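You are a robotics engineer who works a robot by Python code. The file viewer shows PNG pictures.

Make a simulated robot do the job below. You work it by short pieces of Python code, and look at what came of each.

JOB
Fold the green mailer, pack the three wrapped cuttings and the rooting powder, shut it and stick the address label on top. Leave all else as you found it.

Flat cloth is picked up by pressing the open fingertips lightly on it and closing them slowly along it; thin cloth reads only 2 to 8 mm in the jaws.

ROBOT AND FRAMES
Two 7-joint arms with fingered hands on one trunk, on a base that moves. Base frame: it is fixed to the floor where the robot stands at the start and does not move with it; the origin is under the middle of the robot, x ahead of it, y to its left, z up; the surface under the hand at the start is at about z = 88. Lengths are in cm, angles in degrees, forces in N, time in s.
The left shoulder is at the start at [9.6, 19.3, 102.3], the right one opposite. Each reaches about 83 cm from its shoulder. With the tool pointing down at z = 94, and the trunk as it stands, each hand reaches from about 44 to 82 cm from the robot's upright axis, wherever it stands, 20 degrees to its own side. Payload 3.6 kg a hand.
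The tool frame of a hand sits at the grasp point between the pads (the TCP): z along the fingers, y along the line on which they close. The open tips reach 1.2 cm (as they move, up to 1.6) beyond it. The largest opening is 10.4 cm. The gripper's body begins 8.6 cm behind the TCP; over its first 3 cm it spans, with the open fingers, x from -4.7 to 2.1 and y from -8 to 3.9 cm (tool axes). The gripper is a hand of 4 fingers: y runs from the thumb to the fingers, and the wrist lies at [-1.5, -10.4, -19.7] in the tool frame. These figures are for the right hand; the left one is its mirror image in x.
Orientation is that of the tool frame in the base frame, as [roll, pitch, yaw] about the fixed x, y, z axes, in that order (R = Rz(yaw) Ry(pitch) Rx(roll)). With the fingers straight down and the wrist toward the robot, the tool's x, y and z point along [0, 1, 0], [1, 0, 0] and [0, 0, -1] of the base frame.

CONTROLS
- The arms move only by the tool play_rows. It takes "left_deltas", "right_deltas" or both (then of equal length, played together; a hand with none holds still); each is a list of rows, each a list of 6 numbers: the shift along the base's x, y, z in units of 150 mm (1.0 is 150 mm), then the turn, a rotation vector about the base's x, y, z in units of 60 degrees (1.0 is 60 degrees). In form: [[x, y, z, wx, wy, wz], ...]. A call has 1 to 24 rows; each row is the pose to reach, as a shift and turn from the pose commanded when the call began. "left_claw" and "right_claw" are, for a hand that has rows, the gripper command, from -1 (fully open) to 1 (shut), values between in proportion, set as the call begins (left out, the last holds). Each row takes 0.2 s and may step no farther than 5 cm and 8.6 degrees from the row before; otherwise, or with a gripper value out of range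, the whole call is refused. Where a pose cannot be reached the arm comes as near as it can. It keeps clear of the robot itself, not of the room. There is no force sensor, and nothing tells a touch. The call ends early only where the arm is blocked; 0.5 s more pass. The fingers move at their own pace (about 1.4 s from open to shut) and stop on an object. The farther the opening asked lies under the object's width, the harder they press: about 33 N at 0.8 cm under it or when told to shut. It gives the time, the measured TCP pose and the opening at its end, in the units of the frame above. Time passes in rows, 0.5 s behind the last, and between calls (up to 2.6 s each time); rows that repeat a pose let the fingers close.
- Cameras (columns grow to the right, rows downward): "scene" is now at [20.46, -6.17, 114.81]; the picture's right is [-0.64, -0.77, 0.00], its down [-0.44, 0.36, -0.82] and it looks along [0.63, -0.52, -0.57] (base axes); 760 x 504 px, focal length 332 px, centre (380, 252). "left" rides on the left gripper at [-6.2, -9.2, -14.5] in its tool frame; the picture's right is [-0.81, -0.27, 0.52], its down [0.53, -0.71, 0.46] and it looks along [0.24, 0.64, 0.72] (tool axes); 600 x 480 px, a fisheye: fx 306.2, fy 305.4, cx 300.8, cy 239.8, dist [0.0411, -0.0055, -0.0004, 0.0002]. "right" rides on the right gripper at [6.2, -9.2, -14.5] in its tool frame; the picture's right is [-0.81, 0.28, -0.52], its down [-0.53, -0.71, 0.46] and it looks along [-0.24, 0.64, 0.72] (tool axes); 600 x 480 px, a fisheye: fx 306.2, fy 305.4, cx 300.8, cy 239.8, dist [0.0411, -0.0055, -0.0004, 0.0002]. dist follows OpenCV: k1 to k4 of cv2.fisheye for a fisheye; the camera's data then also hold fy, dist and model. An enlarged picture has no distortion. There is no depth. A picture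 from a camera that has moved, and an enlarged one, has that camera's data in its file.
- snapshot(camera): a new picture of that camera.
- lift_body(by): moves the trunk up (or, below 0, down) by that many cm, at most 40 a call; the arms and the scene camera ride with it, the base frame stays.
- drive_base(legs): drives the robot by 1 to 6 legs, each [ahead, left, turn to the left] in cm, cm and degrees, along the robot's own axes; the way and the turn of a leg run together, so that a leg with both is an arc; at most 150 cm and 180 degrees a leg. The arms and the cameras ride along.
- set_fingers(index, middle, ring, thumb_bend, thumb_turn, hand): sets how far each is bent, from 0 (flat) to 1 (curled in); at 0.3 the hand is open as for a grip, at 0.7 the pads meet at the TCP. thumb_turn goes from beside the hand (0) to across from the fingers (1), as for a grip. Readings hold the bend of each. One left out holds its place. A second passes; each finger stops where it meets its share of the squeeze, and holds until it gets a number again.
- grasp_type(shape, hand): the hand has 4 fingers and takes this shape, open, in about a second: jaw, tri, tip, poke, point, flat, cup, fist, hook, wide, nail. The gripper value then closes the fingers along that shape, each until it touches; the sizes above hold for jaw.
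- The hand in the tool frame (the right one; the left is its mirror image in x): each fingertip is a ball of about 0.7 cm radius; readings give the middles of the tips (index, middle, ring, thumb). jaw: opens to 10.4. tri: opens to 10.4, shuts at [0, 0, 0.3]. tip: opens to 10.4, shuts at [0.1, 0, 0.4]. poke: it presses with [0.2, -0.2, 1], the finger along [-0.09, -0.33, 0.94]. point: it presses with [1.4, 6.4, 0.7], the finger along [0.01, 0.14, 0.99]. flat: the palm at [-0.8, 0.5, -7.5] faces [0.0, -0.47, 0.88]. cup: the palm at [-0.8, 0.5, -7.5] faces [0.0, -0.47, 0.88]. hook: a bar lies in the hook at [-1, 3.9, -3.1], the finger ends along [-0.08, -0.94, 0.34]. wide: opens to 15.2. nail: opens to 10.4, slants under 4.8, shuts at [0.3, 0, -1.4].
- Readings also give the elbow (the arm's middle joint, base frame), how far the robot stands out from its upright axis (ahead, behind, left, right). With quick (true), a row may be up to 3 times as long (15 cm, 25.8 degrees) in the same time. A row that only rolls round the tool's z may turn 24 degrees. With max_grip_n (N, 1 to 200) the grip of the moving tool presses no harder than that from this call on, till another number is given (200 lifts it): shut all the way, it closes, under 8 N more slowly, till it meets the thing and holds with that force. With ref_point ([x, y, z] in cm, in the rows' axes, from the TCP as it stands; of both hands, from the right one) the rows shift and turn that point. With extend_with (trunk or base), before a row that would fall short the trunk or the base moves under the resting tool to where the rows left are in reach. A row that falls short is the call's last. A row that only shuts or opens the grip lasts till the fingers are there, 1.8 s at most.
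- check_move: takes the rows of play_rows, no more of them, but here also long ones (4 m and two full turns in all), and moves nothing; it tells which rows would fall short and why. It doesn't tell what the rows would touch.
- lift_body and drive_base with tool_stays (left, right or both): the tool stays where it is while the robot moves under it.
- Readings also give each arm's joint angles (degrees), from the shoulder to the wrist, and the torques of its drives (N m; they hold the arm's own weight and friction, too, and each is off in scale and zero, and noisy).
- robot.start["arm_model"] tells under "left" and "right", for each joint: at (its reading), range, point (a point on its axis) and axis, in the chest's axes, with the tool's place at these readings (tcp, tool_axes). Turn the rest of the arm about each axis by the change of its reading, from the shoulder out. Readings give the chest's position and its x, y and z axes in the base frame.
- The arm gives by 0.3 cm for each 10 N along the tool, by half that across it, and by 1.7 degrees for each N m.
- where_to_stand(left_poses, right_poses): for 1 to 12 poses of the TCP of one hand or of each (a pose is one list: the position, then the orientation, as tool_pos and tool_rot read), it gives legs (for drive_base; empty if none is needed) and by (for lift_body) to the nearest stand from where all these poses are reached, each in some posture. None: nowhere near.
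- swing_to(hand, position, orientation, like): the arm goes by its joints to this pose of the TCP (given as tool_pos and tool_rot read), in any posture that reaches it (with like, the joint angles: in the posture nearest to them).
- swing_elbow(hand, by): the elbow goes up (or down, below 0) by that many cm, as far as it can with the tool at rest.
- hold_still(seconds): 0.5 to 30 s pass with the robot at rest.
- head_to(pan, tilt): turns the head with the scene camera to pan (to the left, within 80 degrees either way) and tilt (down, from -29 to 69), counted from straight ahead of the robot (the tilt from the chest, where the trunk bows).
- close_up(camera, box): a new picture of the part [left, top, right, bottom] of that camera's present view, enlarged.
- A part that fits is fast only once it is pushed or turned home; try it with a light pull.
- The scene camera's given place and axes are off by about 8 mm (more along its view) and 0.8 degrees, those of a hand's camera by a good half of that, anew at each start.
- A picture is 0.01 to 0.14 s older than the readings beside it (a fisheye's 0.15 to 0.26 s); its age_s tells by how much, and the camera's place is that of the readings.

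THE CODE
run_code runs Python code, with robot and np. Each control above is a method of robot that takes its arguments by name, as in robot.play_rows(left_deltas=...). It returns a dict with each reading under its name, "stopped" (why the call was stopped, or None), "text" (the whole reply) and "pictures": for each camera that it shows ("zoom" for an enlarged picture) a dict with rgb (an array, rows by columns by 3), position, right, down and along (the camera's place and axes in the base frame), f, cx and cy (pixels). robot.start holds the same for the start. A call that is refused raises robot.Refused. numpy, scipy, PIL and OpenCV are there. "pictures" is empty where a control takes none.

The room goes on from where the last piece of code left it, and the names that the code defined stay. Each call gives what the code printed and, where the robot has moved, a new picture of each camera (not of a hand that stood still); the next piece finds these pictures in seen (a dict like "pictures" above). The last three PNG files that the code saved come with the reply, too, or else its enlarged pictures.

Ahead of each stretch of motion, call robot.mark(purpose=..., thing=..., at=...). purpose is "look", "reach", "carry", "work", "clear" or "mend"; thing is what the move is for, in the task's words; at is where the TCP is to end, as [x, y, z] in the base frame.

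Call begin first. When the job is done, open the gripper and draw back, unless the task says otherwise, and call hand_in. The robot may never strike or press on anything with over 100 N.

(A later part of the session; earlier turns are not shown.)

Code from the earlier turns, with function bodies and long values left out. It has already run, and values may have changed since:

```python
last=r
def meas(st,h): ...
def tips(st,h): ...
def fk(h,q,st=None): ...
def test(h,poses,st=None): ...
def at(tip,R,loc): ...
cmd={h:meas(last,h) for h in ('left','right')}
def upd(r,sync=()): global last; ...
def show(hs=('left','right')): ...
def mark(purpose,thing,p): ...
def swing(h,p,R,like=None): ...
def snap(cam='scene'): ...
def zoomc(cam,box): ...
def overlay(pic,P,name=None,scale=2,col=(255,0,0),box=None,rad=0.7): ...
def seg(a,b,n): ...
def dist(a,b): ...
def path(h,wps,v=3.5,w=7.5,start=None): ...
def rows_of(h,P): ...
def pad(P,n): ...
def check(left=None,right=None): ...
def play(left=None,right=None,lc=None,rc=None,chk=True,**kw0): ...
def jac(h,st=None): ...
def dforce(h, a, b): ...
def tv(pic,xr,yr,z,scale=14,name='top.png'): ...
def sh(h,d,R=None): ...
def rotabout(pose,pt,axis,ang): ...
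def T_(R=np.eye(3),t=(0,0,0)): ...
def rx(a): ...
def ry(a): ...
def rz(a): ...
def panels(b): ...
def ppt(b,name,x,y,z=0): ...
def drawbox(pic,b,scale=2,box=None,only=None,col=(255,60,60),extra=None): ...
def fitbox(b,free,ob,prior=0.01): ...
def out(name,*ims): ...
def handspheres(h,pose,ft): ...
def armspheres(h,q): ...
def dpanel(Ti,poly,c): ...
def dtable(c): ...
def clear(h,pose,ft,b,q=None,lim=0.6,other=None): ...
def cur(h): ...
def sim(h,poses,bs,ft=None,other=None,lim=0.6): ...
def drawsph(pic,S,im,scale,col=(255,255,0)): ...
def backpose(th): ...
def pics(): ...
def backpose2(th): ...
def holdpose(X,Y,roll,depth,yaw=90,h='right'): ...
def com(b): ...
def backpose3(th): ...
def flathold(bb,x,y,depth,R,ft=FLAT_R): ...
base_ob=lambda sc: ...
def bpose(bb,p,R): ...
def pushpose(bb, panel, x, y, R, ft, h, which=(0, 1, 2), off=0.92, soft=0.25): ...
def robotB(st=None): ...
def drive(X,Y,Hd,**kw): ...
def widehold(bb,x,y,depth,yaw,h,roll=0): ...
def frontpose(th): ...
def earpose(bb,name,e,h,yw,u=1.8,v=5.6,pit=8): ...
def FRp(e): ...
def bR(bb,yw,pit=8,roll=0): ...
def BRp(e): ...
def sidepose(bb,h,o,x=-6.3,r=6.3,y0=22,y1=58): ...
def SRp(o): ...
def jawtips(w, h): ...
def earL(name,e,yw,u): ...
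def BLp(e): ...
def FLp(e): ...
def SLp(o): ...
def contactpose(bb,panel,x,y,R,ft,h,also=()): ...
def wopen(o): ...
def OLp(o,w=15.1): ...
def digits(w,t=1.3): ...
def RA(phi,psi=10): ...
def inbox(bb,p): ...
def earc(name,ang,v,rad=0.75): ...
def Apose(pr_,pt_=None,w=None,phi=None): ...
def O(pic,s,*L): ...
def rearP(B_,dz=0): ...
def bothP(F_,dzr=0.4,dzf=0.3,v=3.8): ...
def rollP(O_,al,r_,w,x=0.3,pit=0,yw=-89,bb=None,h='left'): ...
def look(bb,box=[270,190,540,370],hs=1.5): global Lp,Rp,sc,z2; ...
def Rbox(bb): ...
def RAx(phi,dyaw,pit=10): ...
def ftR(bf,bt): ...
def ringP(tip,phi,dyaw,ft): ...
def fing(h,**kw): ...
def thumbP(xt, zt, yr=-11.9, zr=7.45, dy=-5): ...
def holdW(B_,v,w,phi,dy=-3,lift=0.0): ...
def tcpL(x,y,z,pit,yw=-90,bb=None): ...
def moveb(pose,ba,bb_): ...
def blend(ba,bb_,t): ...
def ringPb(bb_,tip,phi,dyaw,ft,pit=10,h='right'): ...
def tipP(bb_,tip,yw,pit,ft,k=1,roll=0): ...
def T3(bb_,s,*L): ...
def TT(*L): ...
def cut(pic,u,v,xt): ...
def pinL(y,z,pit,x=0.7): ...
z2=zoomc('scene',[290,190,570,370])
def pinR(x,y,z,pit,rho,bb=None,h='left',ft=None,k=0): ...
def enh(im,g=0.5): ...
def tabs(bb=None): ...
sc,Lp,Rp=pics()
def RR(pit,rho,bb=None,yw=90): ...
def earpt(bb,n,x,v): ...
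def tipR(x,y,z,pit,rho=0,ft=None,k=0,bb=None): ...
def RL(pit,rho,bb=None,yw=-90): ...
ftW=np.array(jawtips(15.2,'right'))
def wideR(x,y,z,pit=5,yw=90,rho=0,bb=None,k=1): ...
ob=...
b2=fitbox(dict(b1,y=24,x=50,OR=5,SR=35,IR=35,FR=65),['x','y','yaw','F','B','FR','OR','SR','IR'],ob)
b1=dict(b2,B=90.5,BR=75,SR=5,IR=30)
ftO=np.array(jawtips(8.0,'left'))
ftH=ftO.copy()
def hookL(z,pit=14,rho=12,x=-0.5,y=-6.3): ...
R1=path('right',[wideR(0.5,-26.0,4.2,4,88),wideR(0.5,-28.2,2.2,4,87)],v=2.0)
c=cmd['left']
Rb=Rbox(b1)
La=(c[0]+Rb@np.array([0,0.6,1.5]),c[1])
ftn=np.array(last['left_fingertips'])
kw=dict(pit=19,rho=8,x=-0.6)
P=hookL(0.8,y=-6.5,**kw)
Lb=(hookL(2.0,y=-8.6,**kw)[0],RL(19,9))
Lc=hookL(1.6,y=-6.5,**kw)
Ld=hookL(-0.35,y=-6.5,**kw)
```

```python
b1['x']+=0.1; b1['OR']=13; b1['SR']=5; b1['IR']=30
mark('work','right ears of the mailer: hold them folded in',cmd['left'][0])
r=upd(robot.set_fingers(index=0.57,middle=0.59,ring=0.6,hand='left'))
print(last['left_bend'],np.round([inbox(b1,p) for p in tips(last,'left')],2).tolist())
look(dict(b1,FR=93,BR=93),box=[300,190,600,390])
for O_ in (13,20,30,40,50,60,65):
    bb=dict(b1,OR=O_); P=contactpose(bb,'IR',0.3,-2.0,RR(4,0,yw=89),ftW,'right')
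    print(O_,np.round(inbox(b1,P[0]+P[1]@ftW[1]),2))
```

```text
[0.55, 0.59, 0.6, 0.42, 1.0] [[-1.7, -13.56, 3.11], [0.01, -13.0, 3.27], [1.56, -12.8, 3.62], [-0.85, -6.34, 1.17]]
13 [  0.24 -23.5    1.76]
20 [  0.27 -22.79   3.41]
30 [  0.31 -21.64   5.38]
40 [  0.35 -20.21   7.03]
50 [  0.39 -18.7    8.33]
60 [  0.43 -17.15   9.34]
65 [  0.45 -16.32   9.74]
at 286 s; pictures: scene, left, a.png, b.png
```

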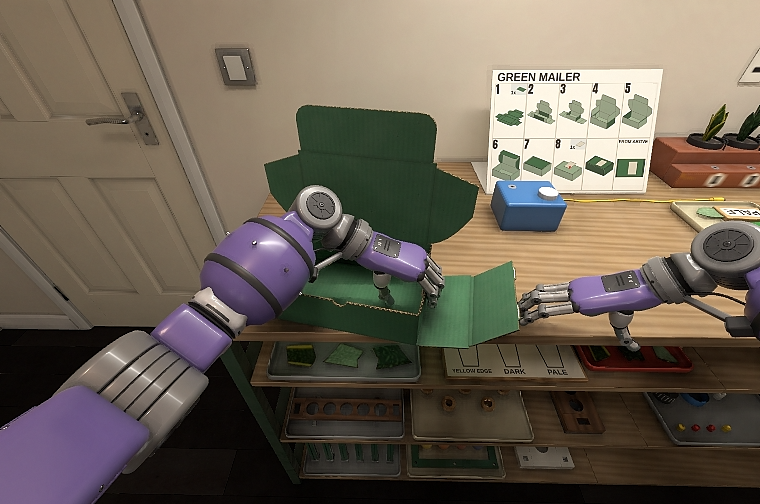

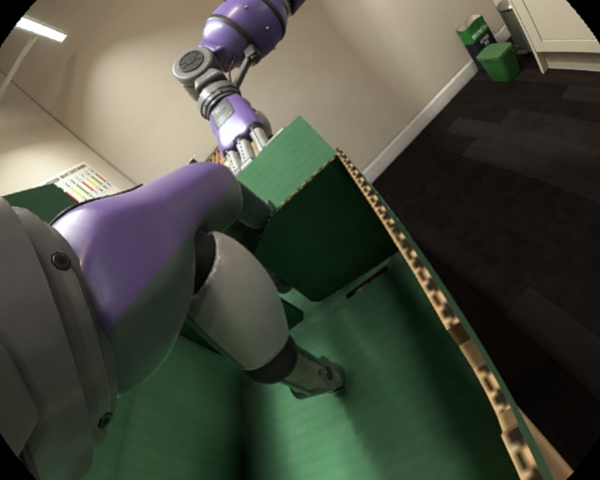

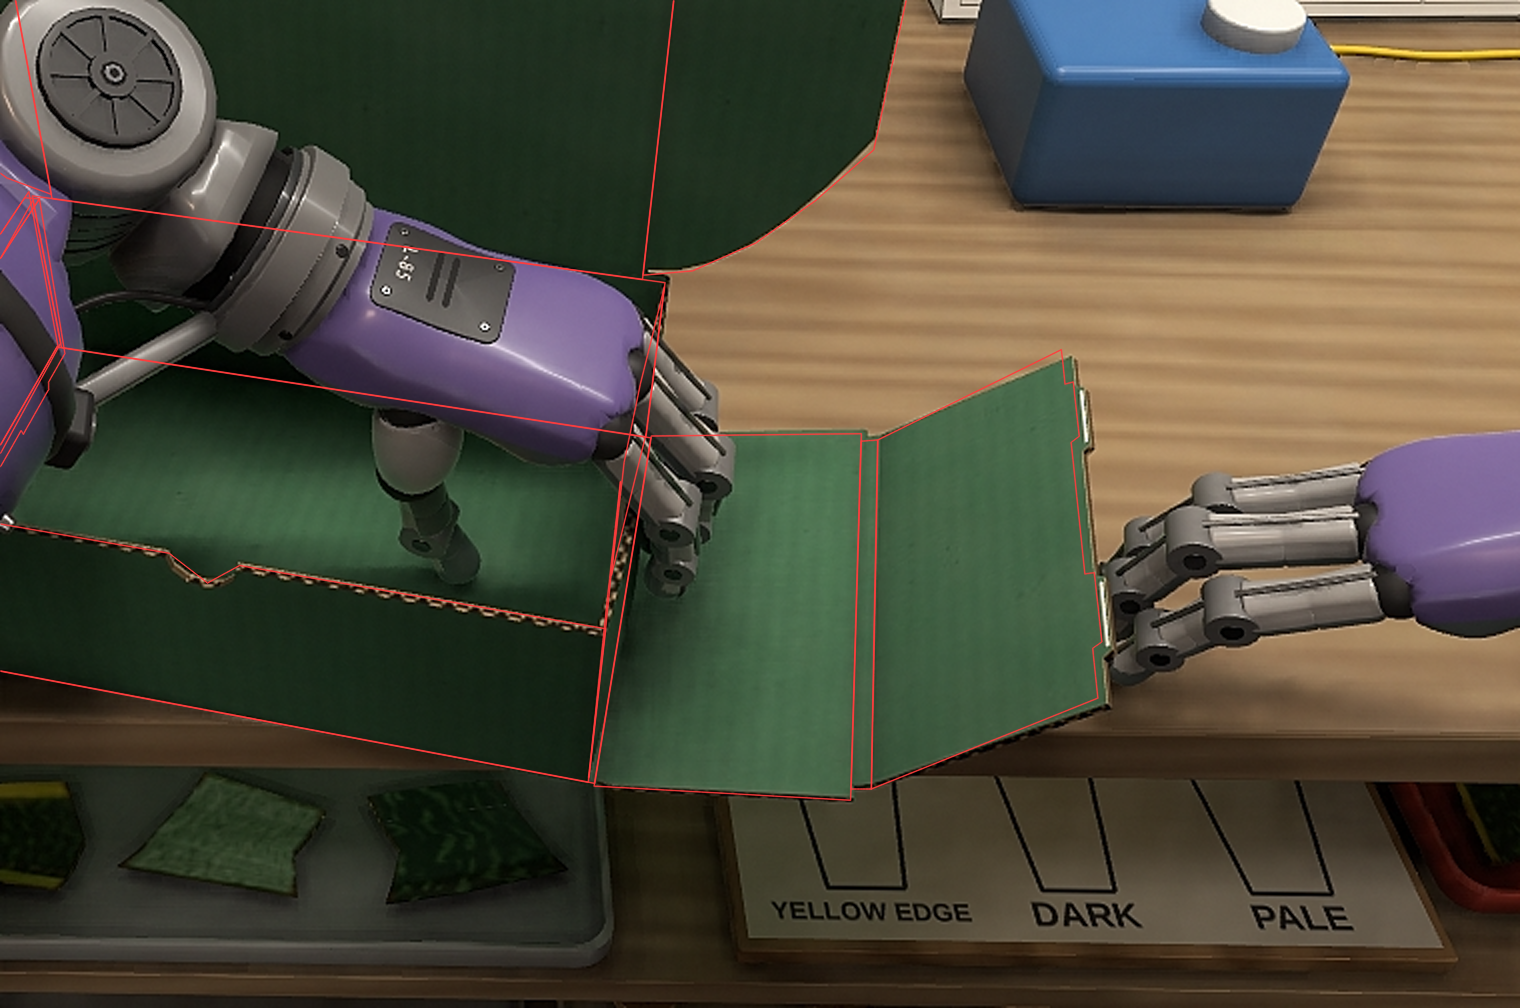

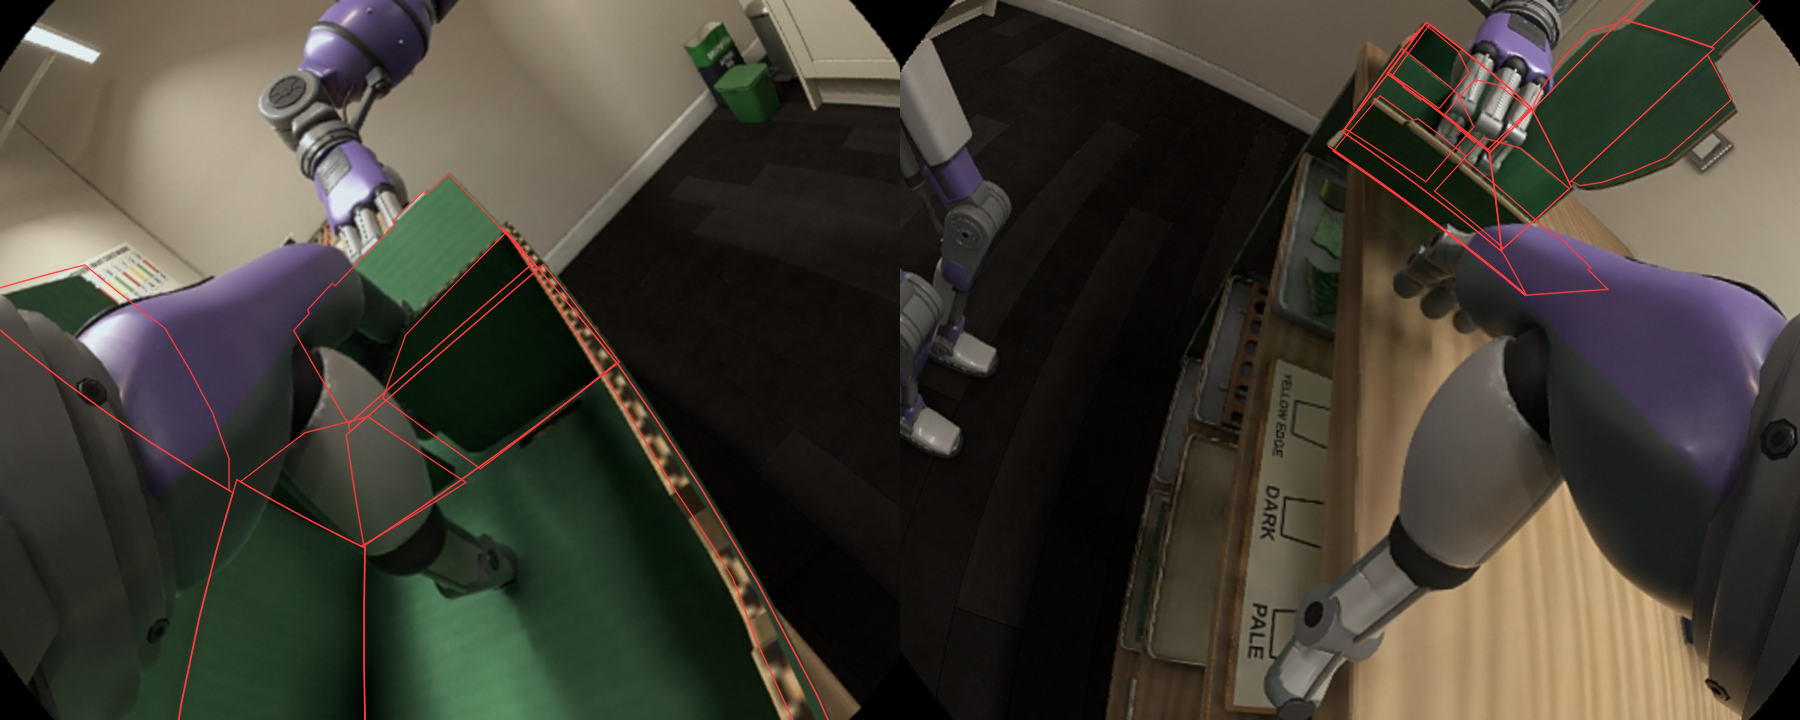

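```python
tr=[(-25.6,2.0,87),(-23.7,2.1,88),(-22.7,3.3,88),(-21.5,4.8,89),(-20.2,5.9,89)]
R2=[wideR(0.3,y,z,4,yw) for y,z,yw in tr]
mark('work','right side flap of the mailer: raise it',R2[-1][0])
play(right=R2)
show(('left',))
for h in ('left','right'): print(h,np.round([inbox(b1,p) for p in tips(last,h)],2).tolist())
look(dict(b1,OR=38,FR=90,BR=92),box=[300,190,600,390])
```

```text
left tcp [46.62 13.46 90.96] dev [-0.09  0.08  1.17] rot dev [ 1.2  -0.55  0.32] w 5.77 bend [0.57, 0.59, 0.6, 0.42, 1.0]
   tips [[45.5, 11.2, 91.4], [47.2, 11.1, 91.5], [48.8, 11.0, 91.8], [47.7, 17.8, 89.4]]
   q [74.3, 10.0, -41.3, 62.6, 87.7, -77.0, -78.3] tau [9.08, 0.13, -0.08, 1.17, -0.89, 0.08, -0.31] elbow [ 23.4   41.71 104.03]
left [[-1.67, -13.21, 3.14], [0.02, -13.0, 3.27], [1.57, -12.8, 3.62], [-0.83, -6.34, 1.16]]
right [[-1.24, -20.19, 5.88], [0.52, -20.08, 5.84], [2.18, -20.04, 6.11], [-0.8, -36.66, 4.88]]
at 288 s; pictures: scene, right, a.png, b.png
```

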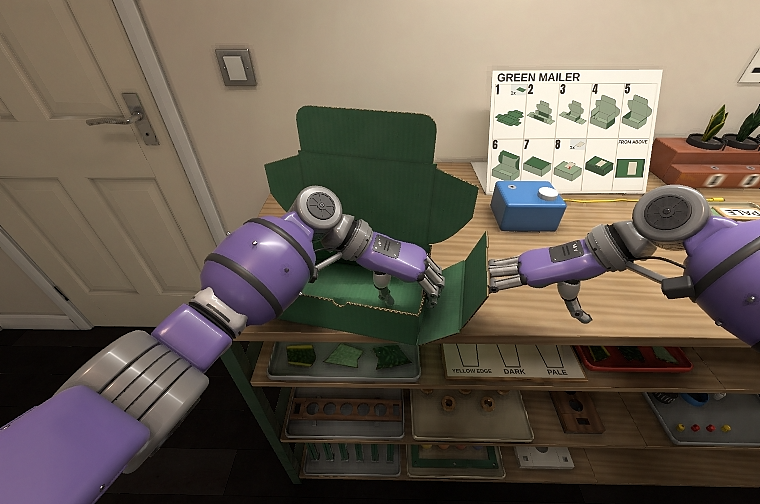

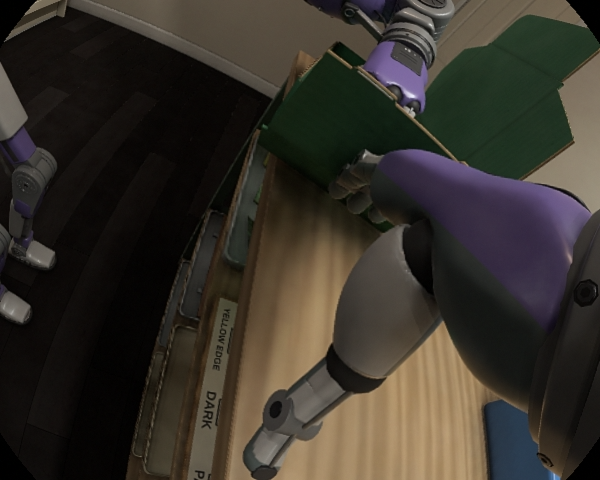

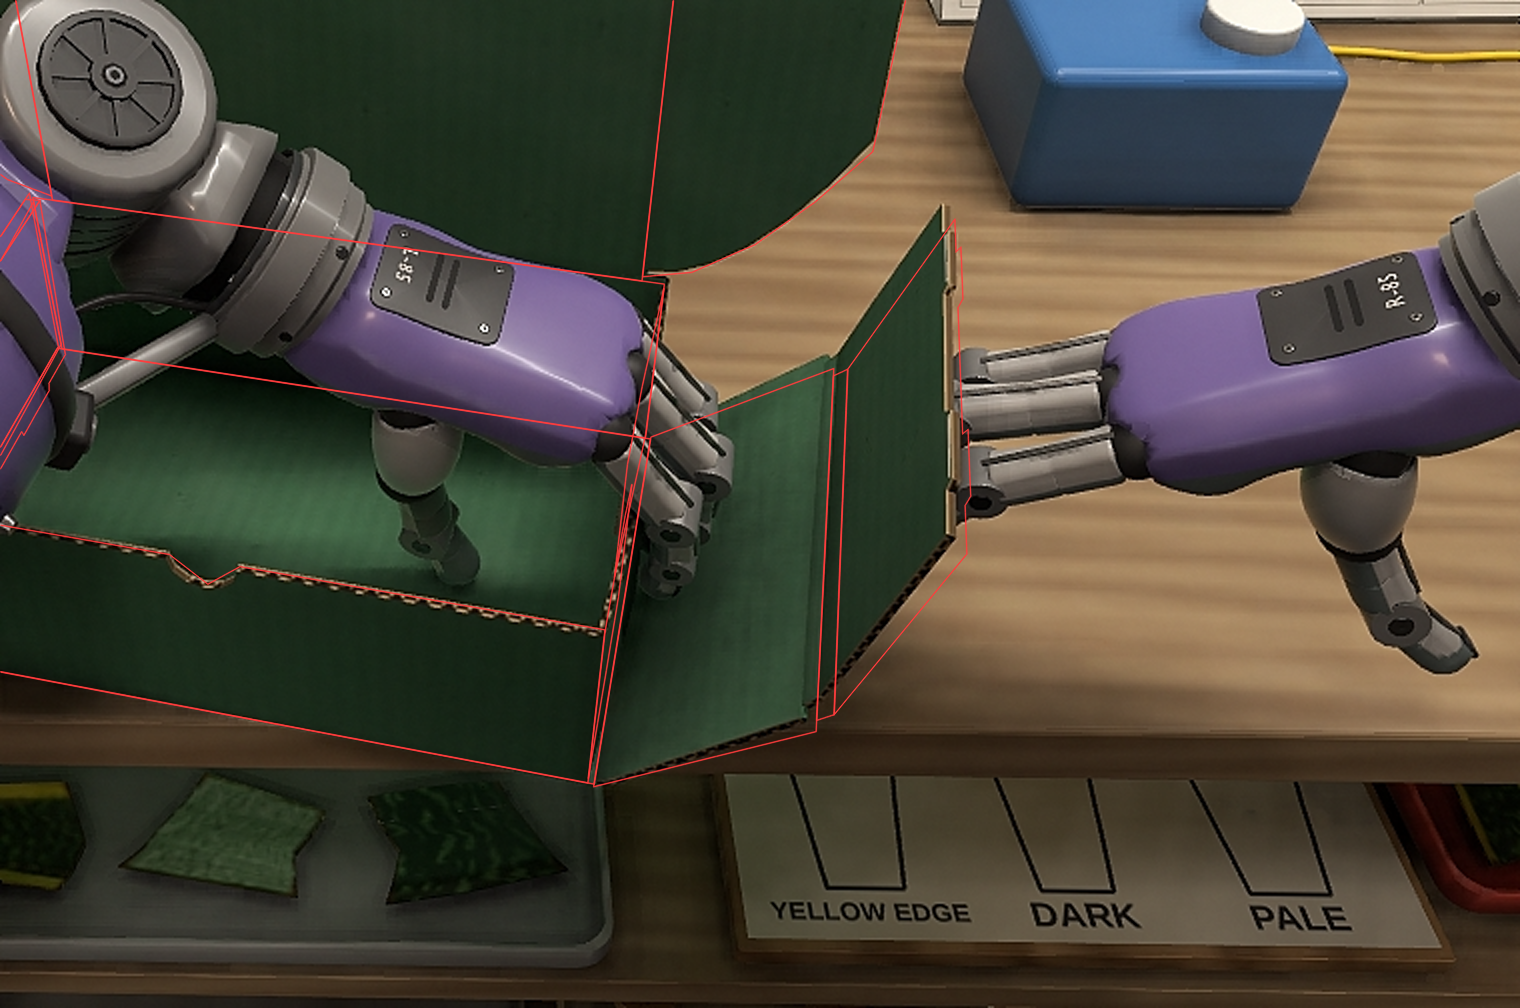

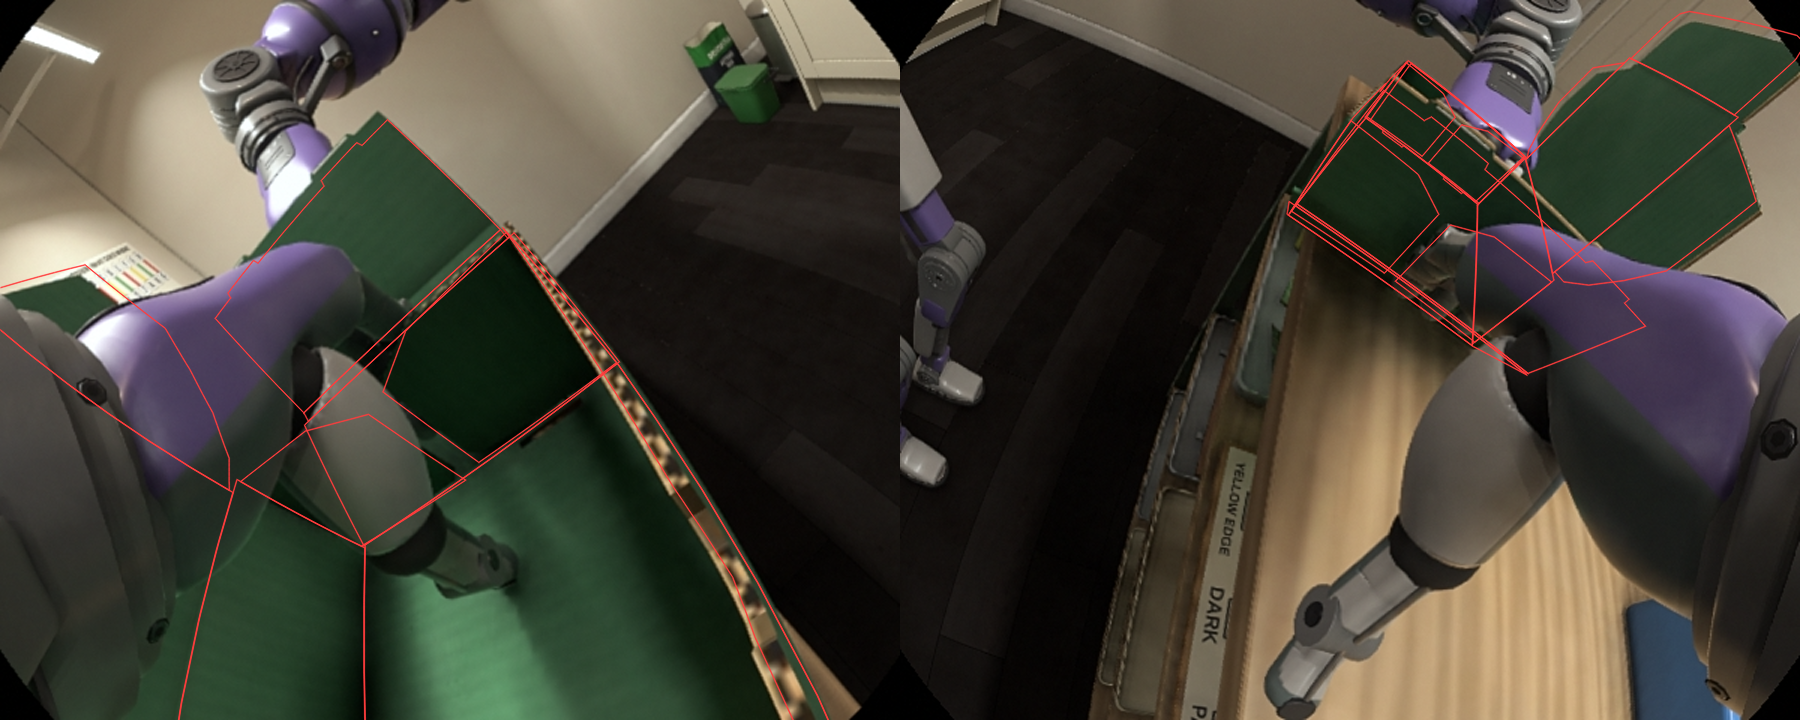

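```python
tr=[(-18.6,6.5,90),(-17.0,6.6,90),(-15.8,6.3,90)]
R2=[wideR(0.3,y,z,4,yw) for y,z,yw in tr]
mark('work','right side flap of the mailer: raise it',R2[-1][0])
play(right=R2)
show()
for h in ('left','right'): print(h,np.round([inbox(b1,p) for p in tips(last,h)],2).tolist())
look(dict(b1,OR=68,FR=90,BR=92),box=[300,190,600,390])
```

```text
left tcp [46.68 13.76 90.96] dev [-0.03  0.38  1.17] rot dev [-0.2  -0.47  0.42] w 5.25 bend [0.58, 0.63, 0.6, 0.42, 1.0]
   tips [[45.7, 11.8, 91.2], [47.3, 12.0, 91.5], [48.8, 11.4, 91.8], [47.7, 17.8, 89.2]]
   q [74.0, 10.2, -40.5, 62.0, 88.7, -77.2, -79.6] tau [7.37, -3.99, -2.19, 2.22, -0.45, -0.09, -0.3] elbow [ 23.11  41.89 103.47]
right tcp [44.31  0.28 93.01] dev [ 0.18 -0.2   0.42] rot dev [ 1.13 -0.95 -0.46] w 15.16 bend [0.14, 0.17, 0.13, 0.0, 1.0]
   tips [[45.4, 8.3, 95.2], [47.1, 7.9, 95.0], [48.7, 7.7, 95.5], [42.6, -8.0, 93.7]]
   q [70.5, 49.4, -44.3, 88.4, 96.0, -71.7, -53.8] tau [11.01, 0.16, 4.4, 4.5, 0.82, 0.77, 0.01] elbow [ 16.95 -23.07 108.46]
left [[-1.61, -12.65, 2.95], [-0.02, -12.1, 3.27], [1.54, -12.41, 3.62], [-0.84, -6.35, 0.99]]
right [[-1.21, -16.14, 6.94], [0.54, -16.16, 6.78], [2.17, -16.06, 7.25], [-0.58, -32.58, 5.52]]
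at 289 s; pictures: scene, right, left, a.png, b.png
```

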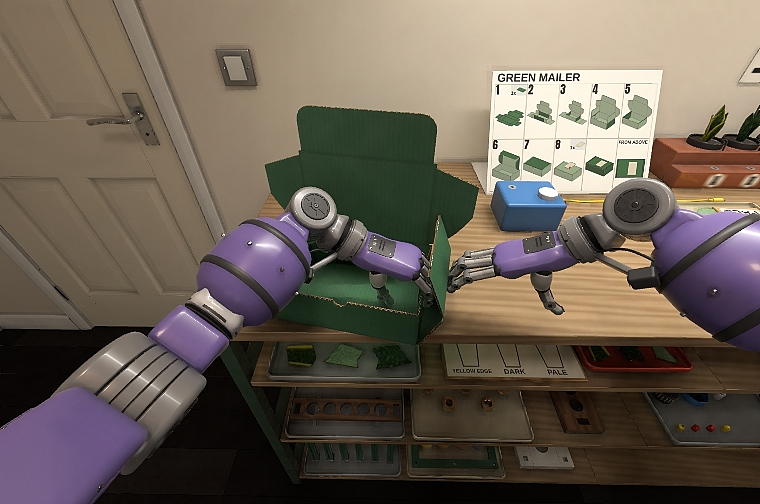

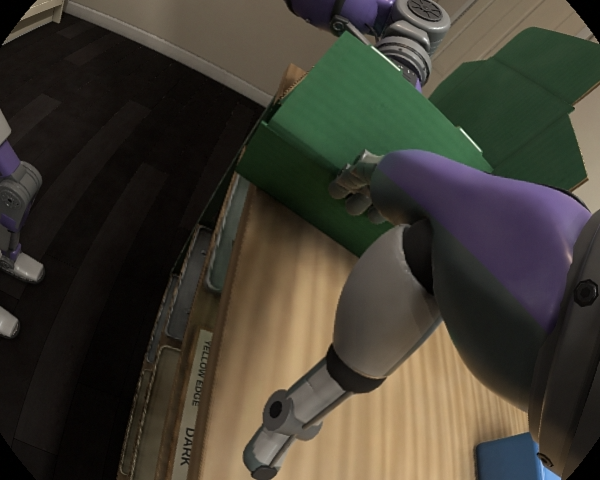

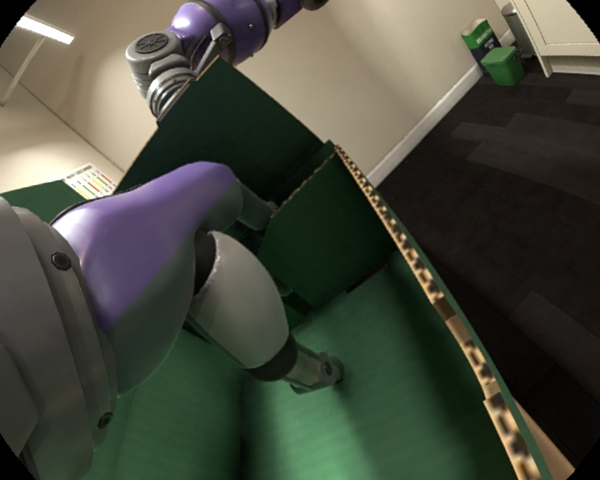

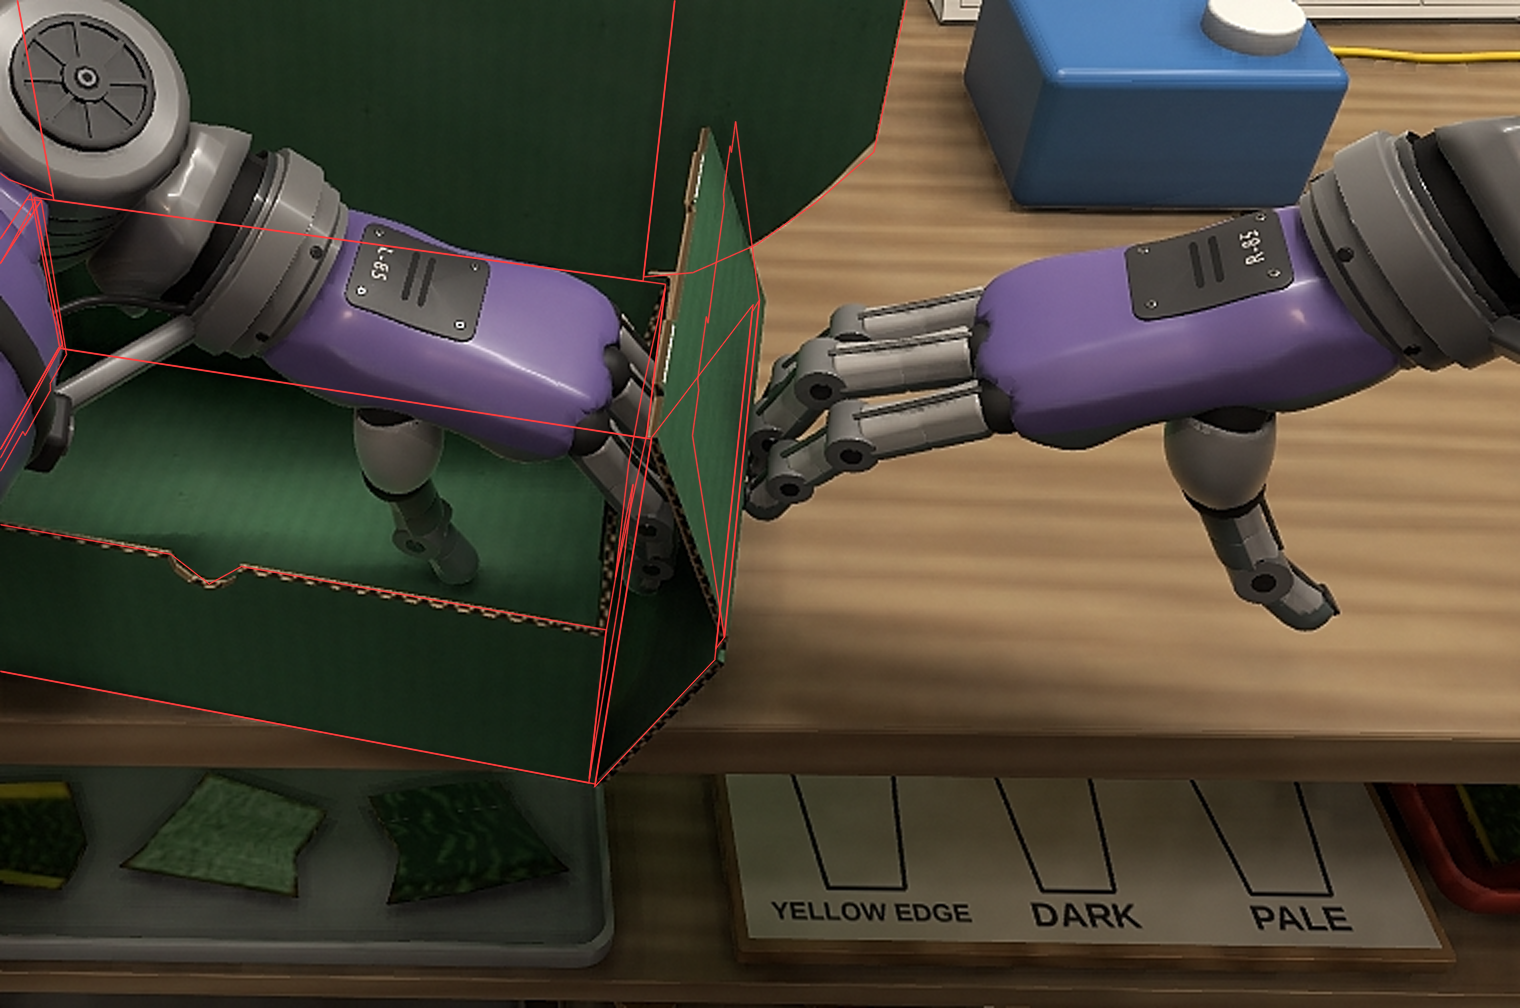

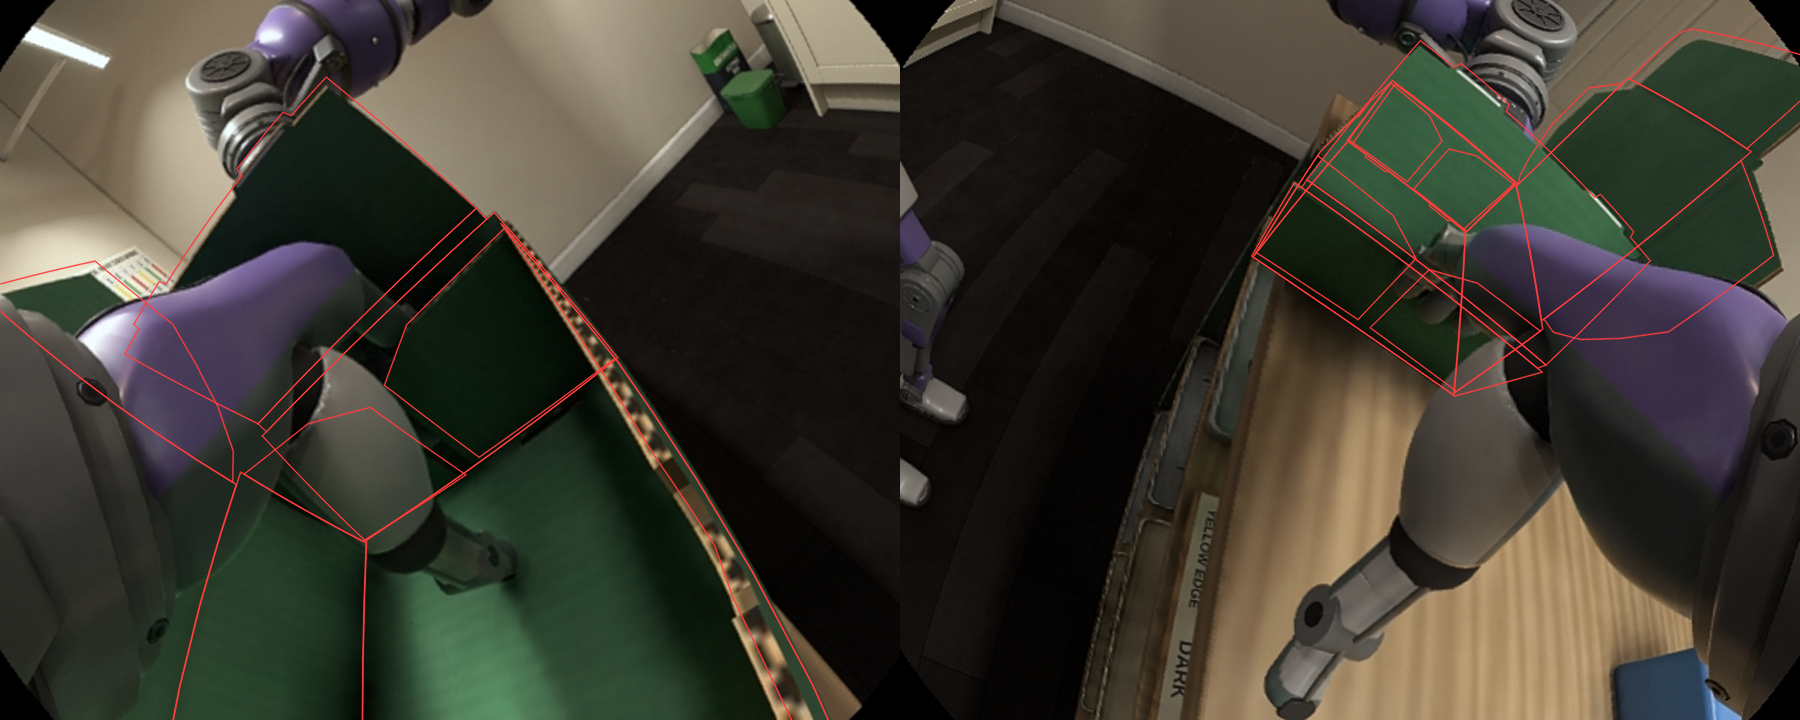

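```python
tr=[(-17.3,5.9,90),(-19.2,4.9,90),(-21.1,3.5,89)]
R2=[wideR(0.3,y,z,4,yw) for y,z,yw in tr]
mark('work','right side flap of the mailer: let it stand',R2[-1][0])
play(right=R2)
show()
for h in ('left','right'): print(h,np.round([inbox(b1,p) for p in tips(last,h)],2).tolist())
look(dict(b1,OR=30,FR=90,BR=92,SR=7,IR=31),box=[300,190,600,390])
```

```text
left tcp [46.71 13.44 90.93] dev [-0.    0.06  1.14] rot dev [ 1.2  -0.55  0.42] w 5.82 bend [0.55, 0.58, 0.6, 0.42, 1.0]
   tips [[45.5, 11.0, 91.2], [47.4, 11.1, 91.4], [48.8, 11.0, 91.8], [47.8, 17.8, 89.4]]
   q [74.3, 10.0, -41.3, 62.6, 87.7, -77.0, -78.3] tau [9.33, -0.06, -0.04, 1.05, -0.94, 0.06, -0.39] elbow [ 23.3   41.65 103.85]
right tcp [43.1  -4.62 89.69] dev [ 0.19  0.04 -0.1 ] rot dev [ 0.08 -0.12 -0.07] w 15.16 bend [0.14, 0.15, 0.13, 0.0, 1.0]
   tips [[44.3, 3.4, 91.7], [46.0, 3.2, 91.6], [47.6, 2.9, 92.0], [41.3, -12.8, 90.6]]
   q [65.2, 53.6, -42.5, 86.0, 98.5, -70.9, -61.0] tau [13.3, 6.41, 7.23, 3.11, 0.57, 0.28, 0.05] elbow [ 14.46 -24.66 108.22]
left [[-1.59, -13.38, 3.0], [0.18, -12.94, 3.18], [1.63, -12.74, 3.53], [-0.74, -6.34, 1.14]]
right [[-1.28, -21.14, 3.46], [0.45, -20.95, 3.36], [2.11, -20.94, 3.83], [-0.85, -37.61, 2.37]]
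at 291 s; pictures: scene, right, left, a.png, b.png
```

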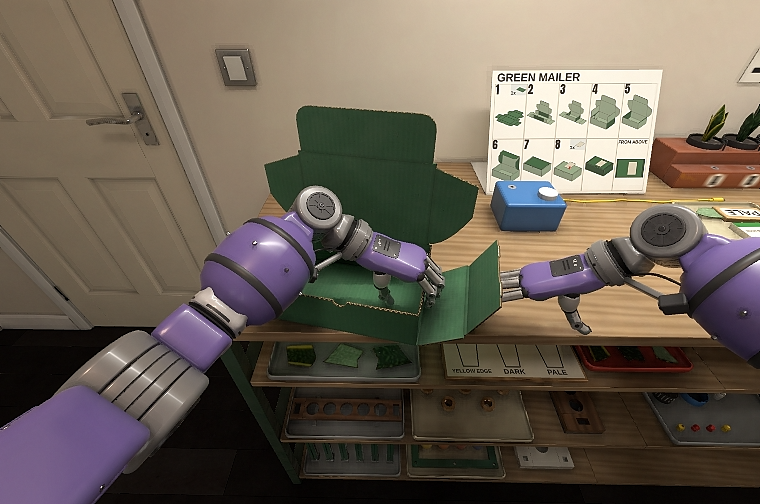

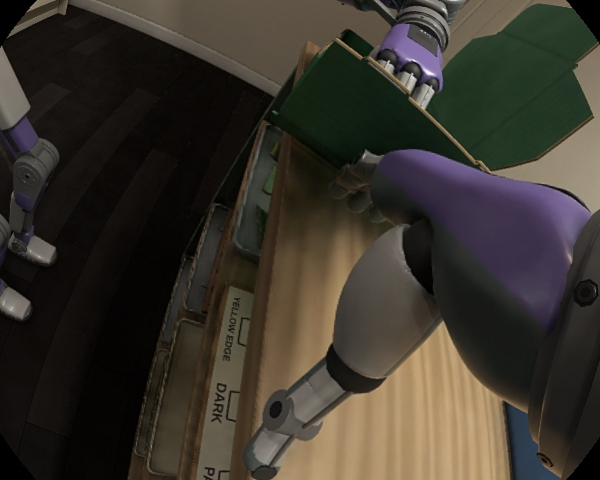

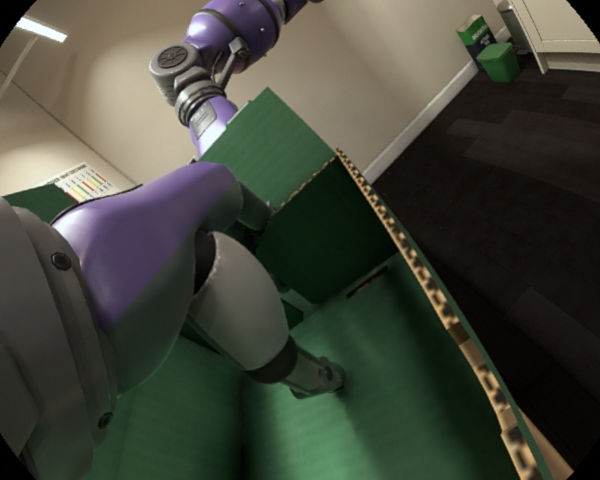

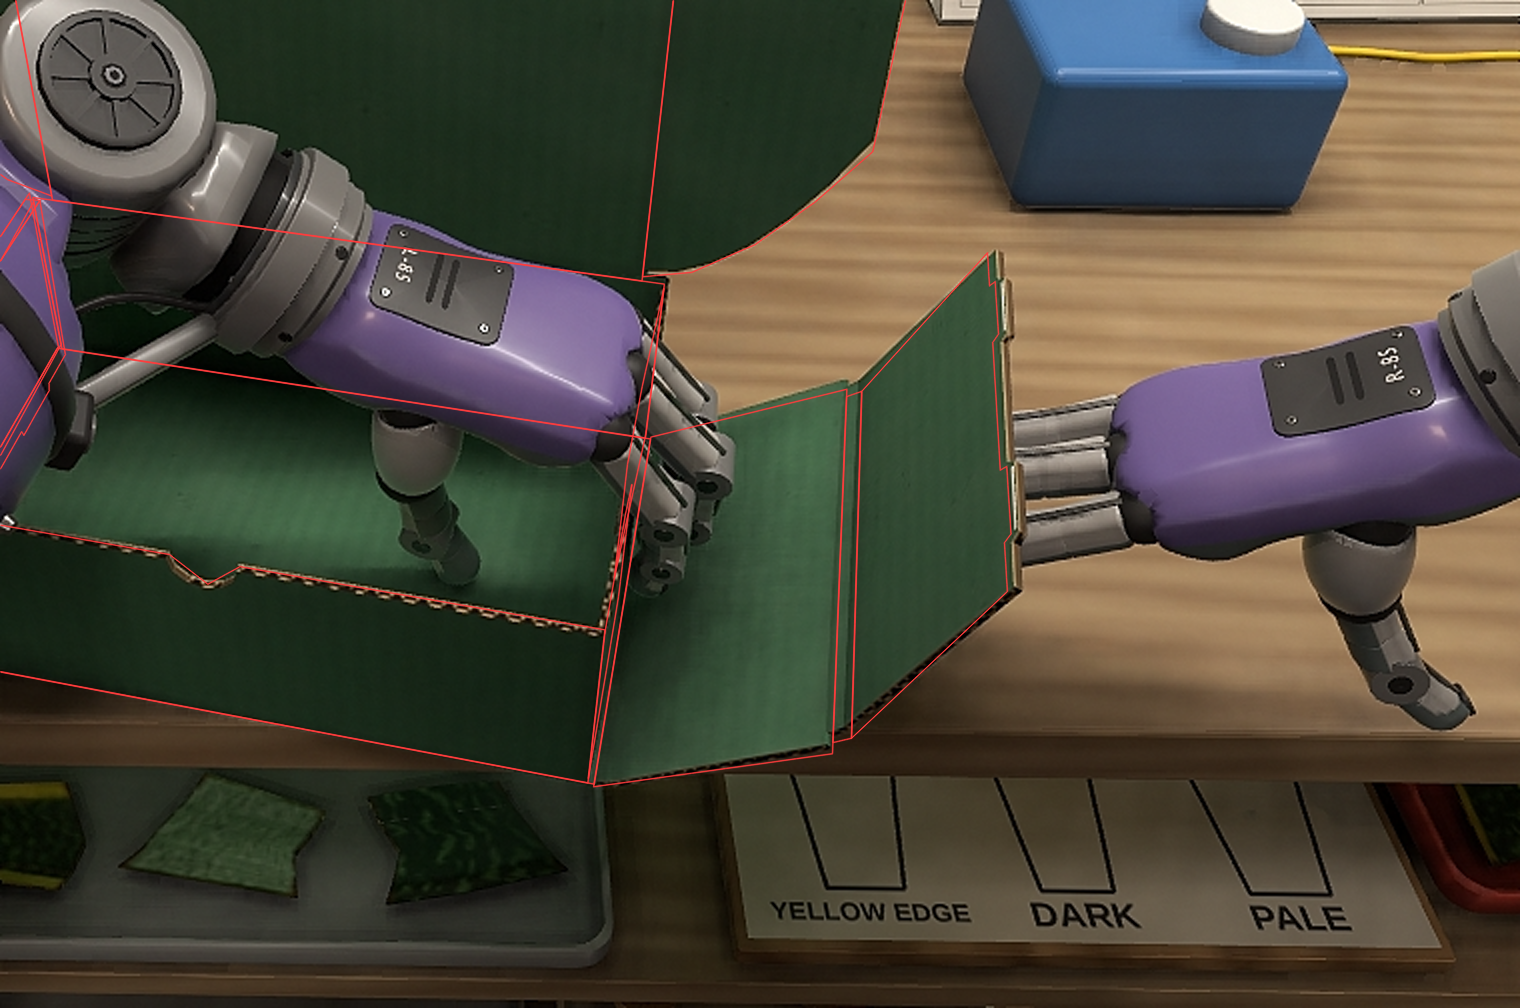

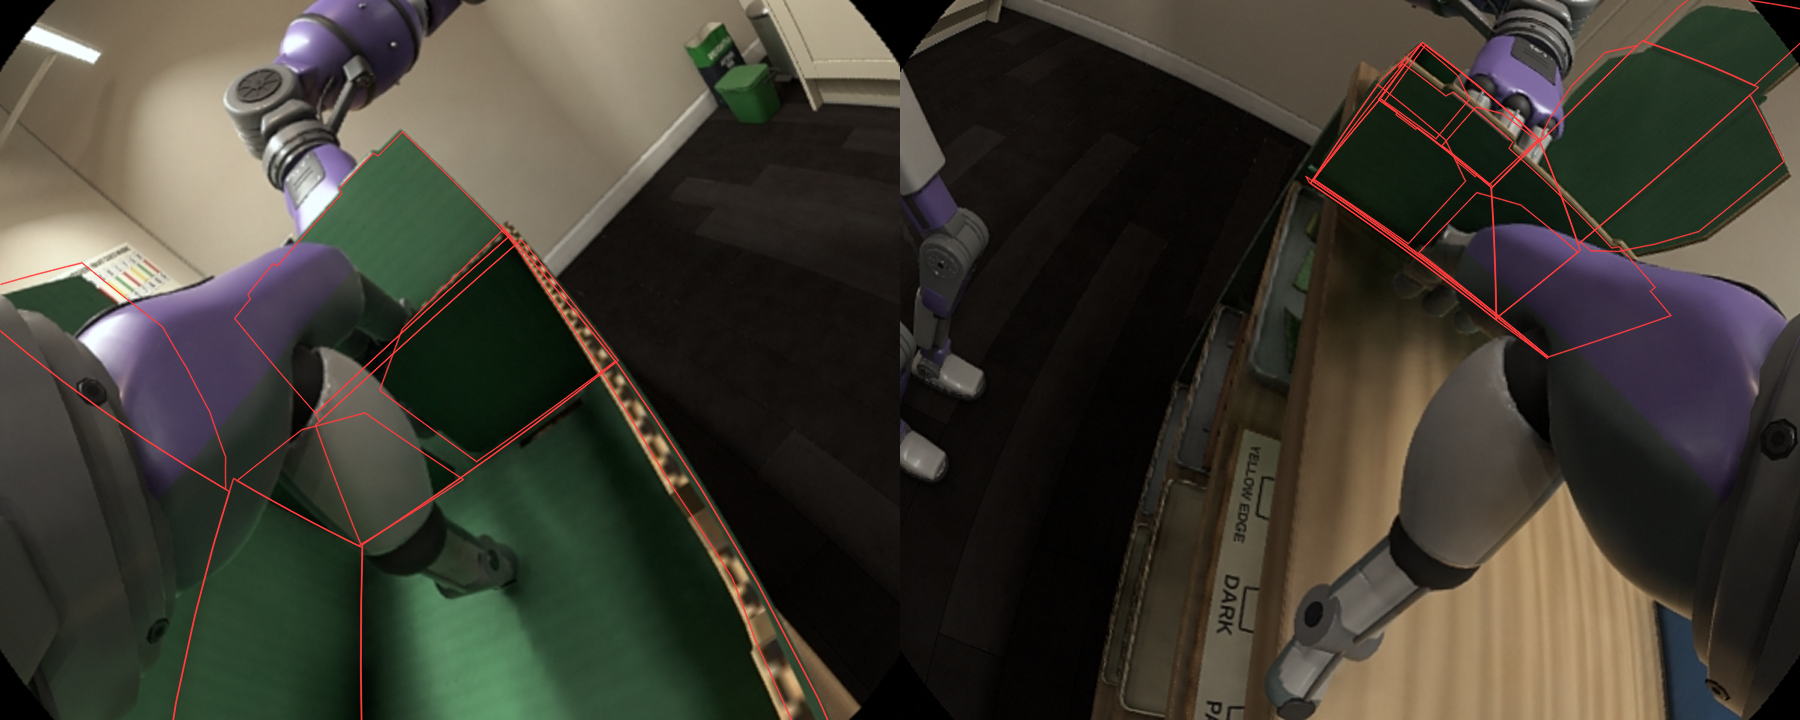

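```python
b1.update(OR=32,SR=6,IR=29,FR=85,BR=85)
def wallP(h,z,x=0.3,y=12.0,pit=10.5,rho=25,bb=None):
    bb=b1 if bb is None else bb
    return (ppt(bb,'base',x,y if h=='left' else -y,z),RL(pit,rho,bb) if h=='left' else RR(pit,rho,bb))
c=cmd['left']
mark('clear','right ears of the mailer: let go',c[0]+np.array([0,0,10]))
play(left=[c,sh('left',(0,0,0.4)),sh('left',(0,0,1.0))],lc=1-2*7.6/15.2)
L2=path('left',[(c[0]+np.array([0,0.3,9.8]),RL(16,12)),wallP('left',11.8,y=4,pit=13,rho=20),wallP('left',11.0,y=10),wallP('left',9.0)],v=3.8)
sim('left',L2,[b1]*30,ft=jawtips(7.6,'left'),lim=1.0)
print(last['left_grip_width'],last['left_bend'])
```

```text
0 [46.7 13.5 93.7] e0.0 [ 77  13 -45  67  92 -76 -75] []
1 [46.7 13.6 96.7] e0.0 [ 80  15 -48  71  94 -74 -71] []
2 [46.7 13.7 99.6] e0.0 [ 84  17 -50  75  95 -74 -67] []
3 [47.8 17.2 99.7] e0.0 [ 84  22 -50  75  98 -74 -71] []
4 [48.8 20.7 99.8] e0.0 [ 85  26 -50  74 100 -74 -76] []
5 [49.9 24.2 99.9] e0.0 [ 85  29 -50  73 102 -75 -80] []
6 [ 50.9  27.7 100. ] e0.0 [ 86  32 -49  71 104 -76 -86] []
7 [51.5 30.6 99.6] e0.0 [ 86  35 -49  70 105 -76 -90] []
8 [52.1 33.5 99.2] e0.0 [ 85  37 -48  69 106 -76 -95] []
9 [52.5 35.5 97.2] e0.0 [  84   37  -48   65  107  -77 -100] []
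7.8 [0.41, 0.41, 0.41, 0.4, 0.99]
at 292 s; pictures: scene, left
```

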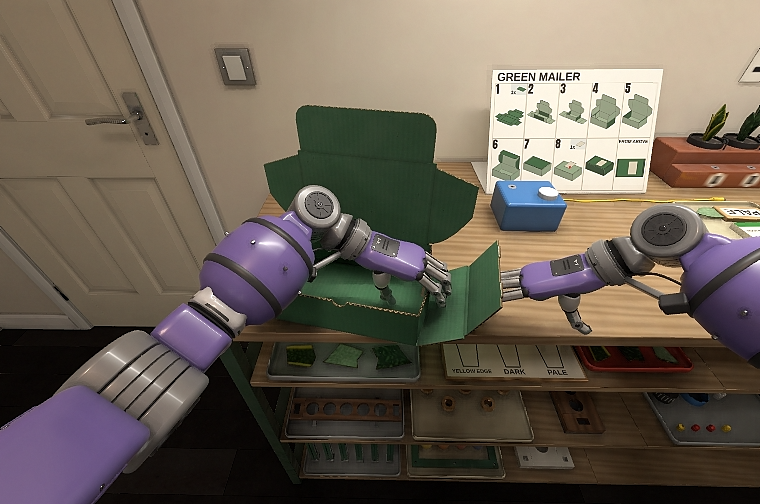

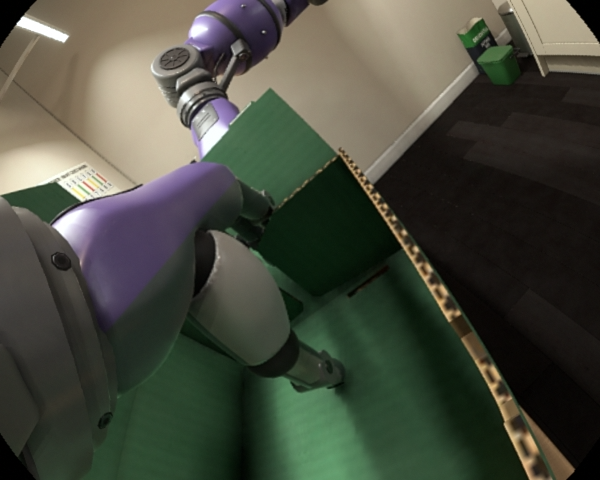

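```python
mark('reach','left wall of the mailer',wallP('left',0.7)[0])
play(left=L2)
look(b1,box=[240,190,540,390])
```

```text
at 295 s; pictures: scene, left, a.png, b.png
```

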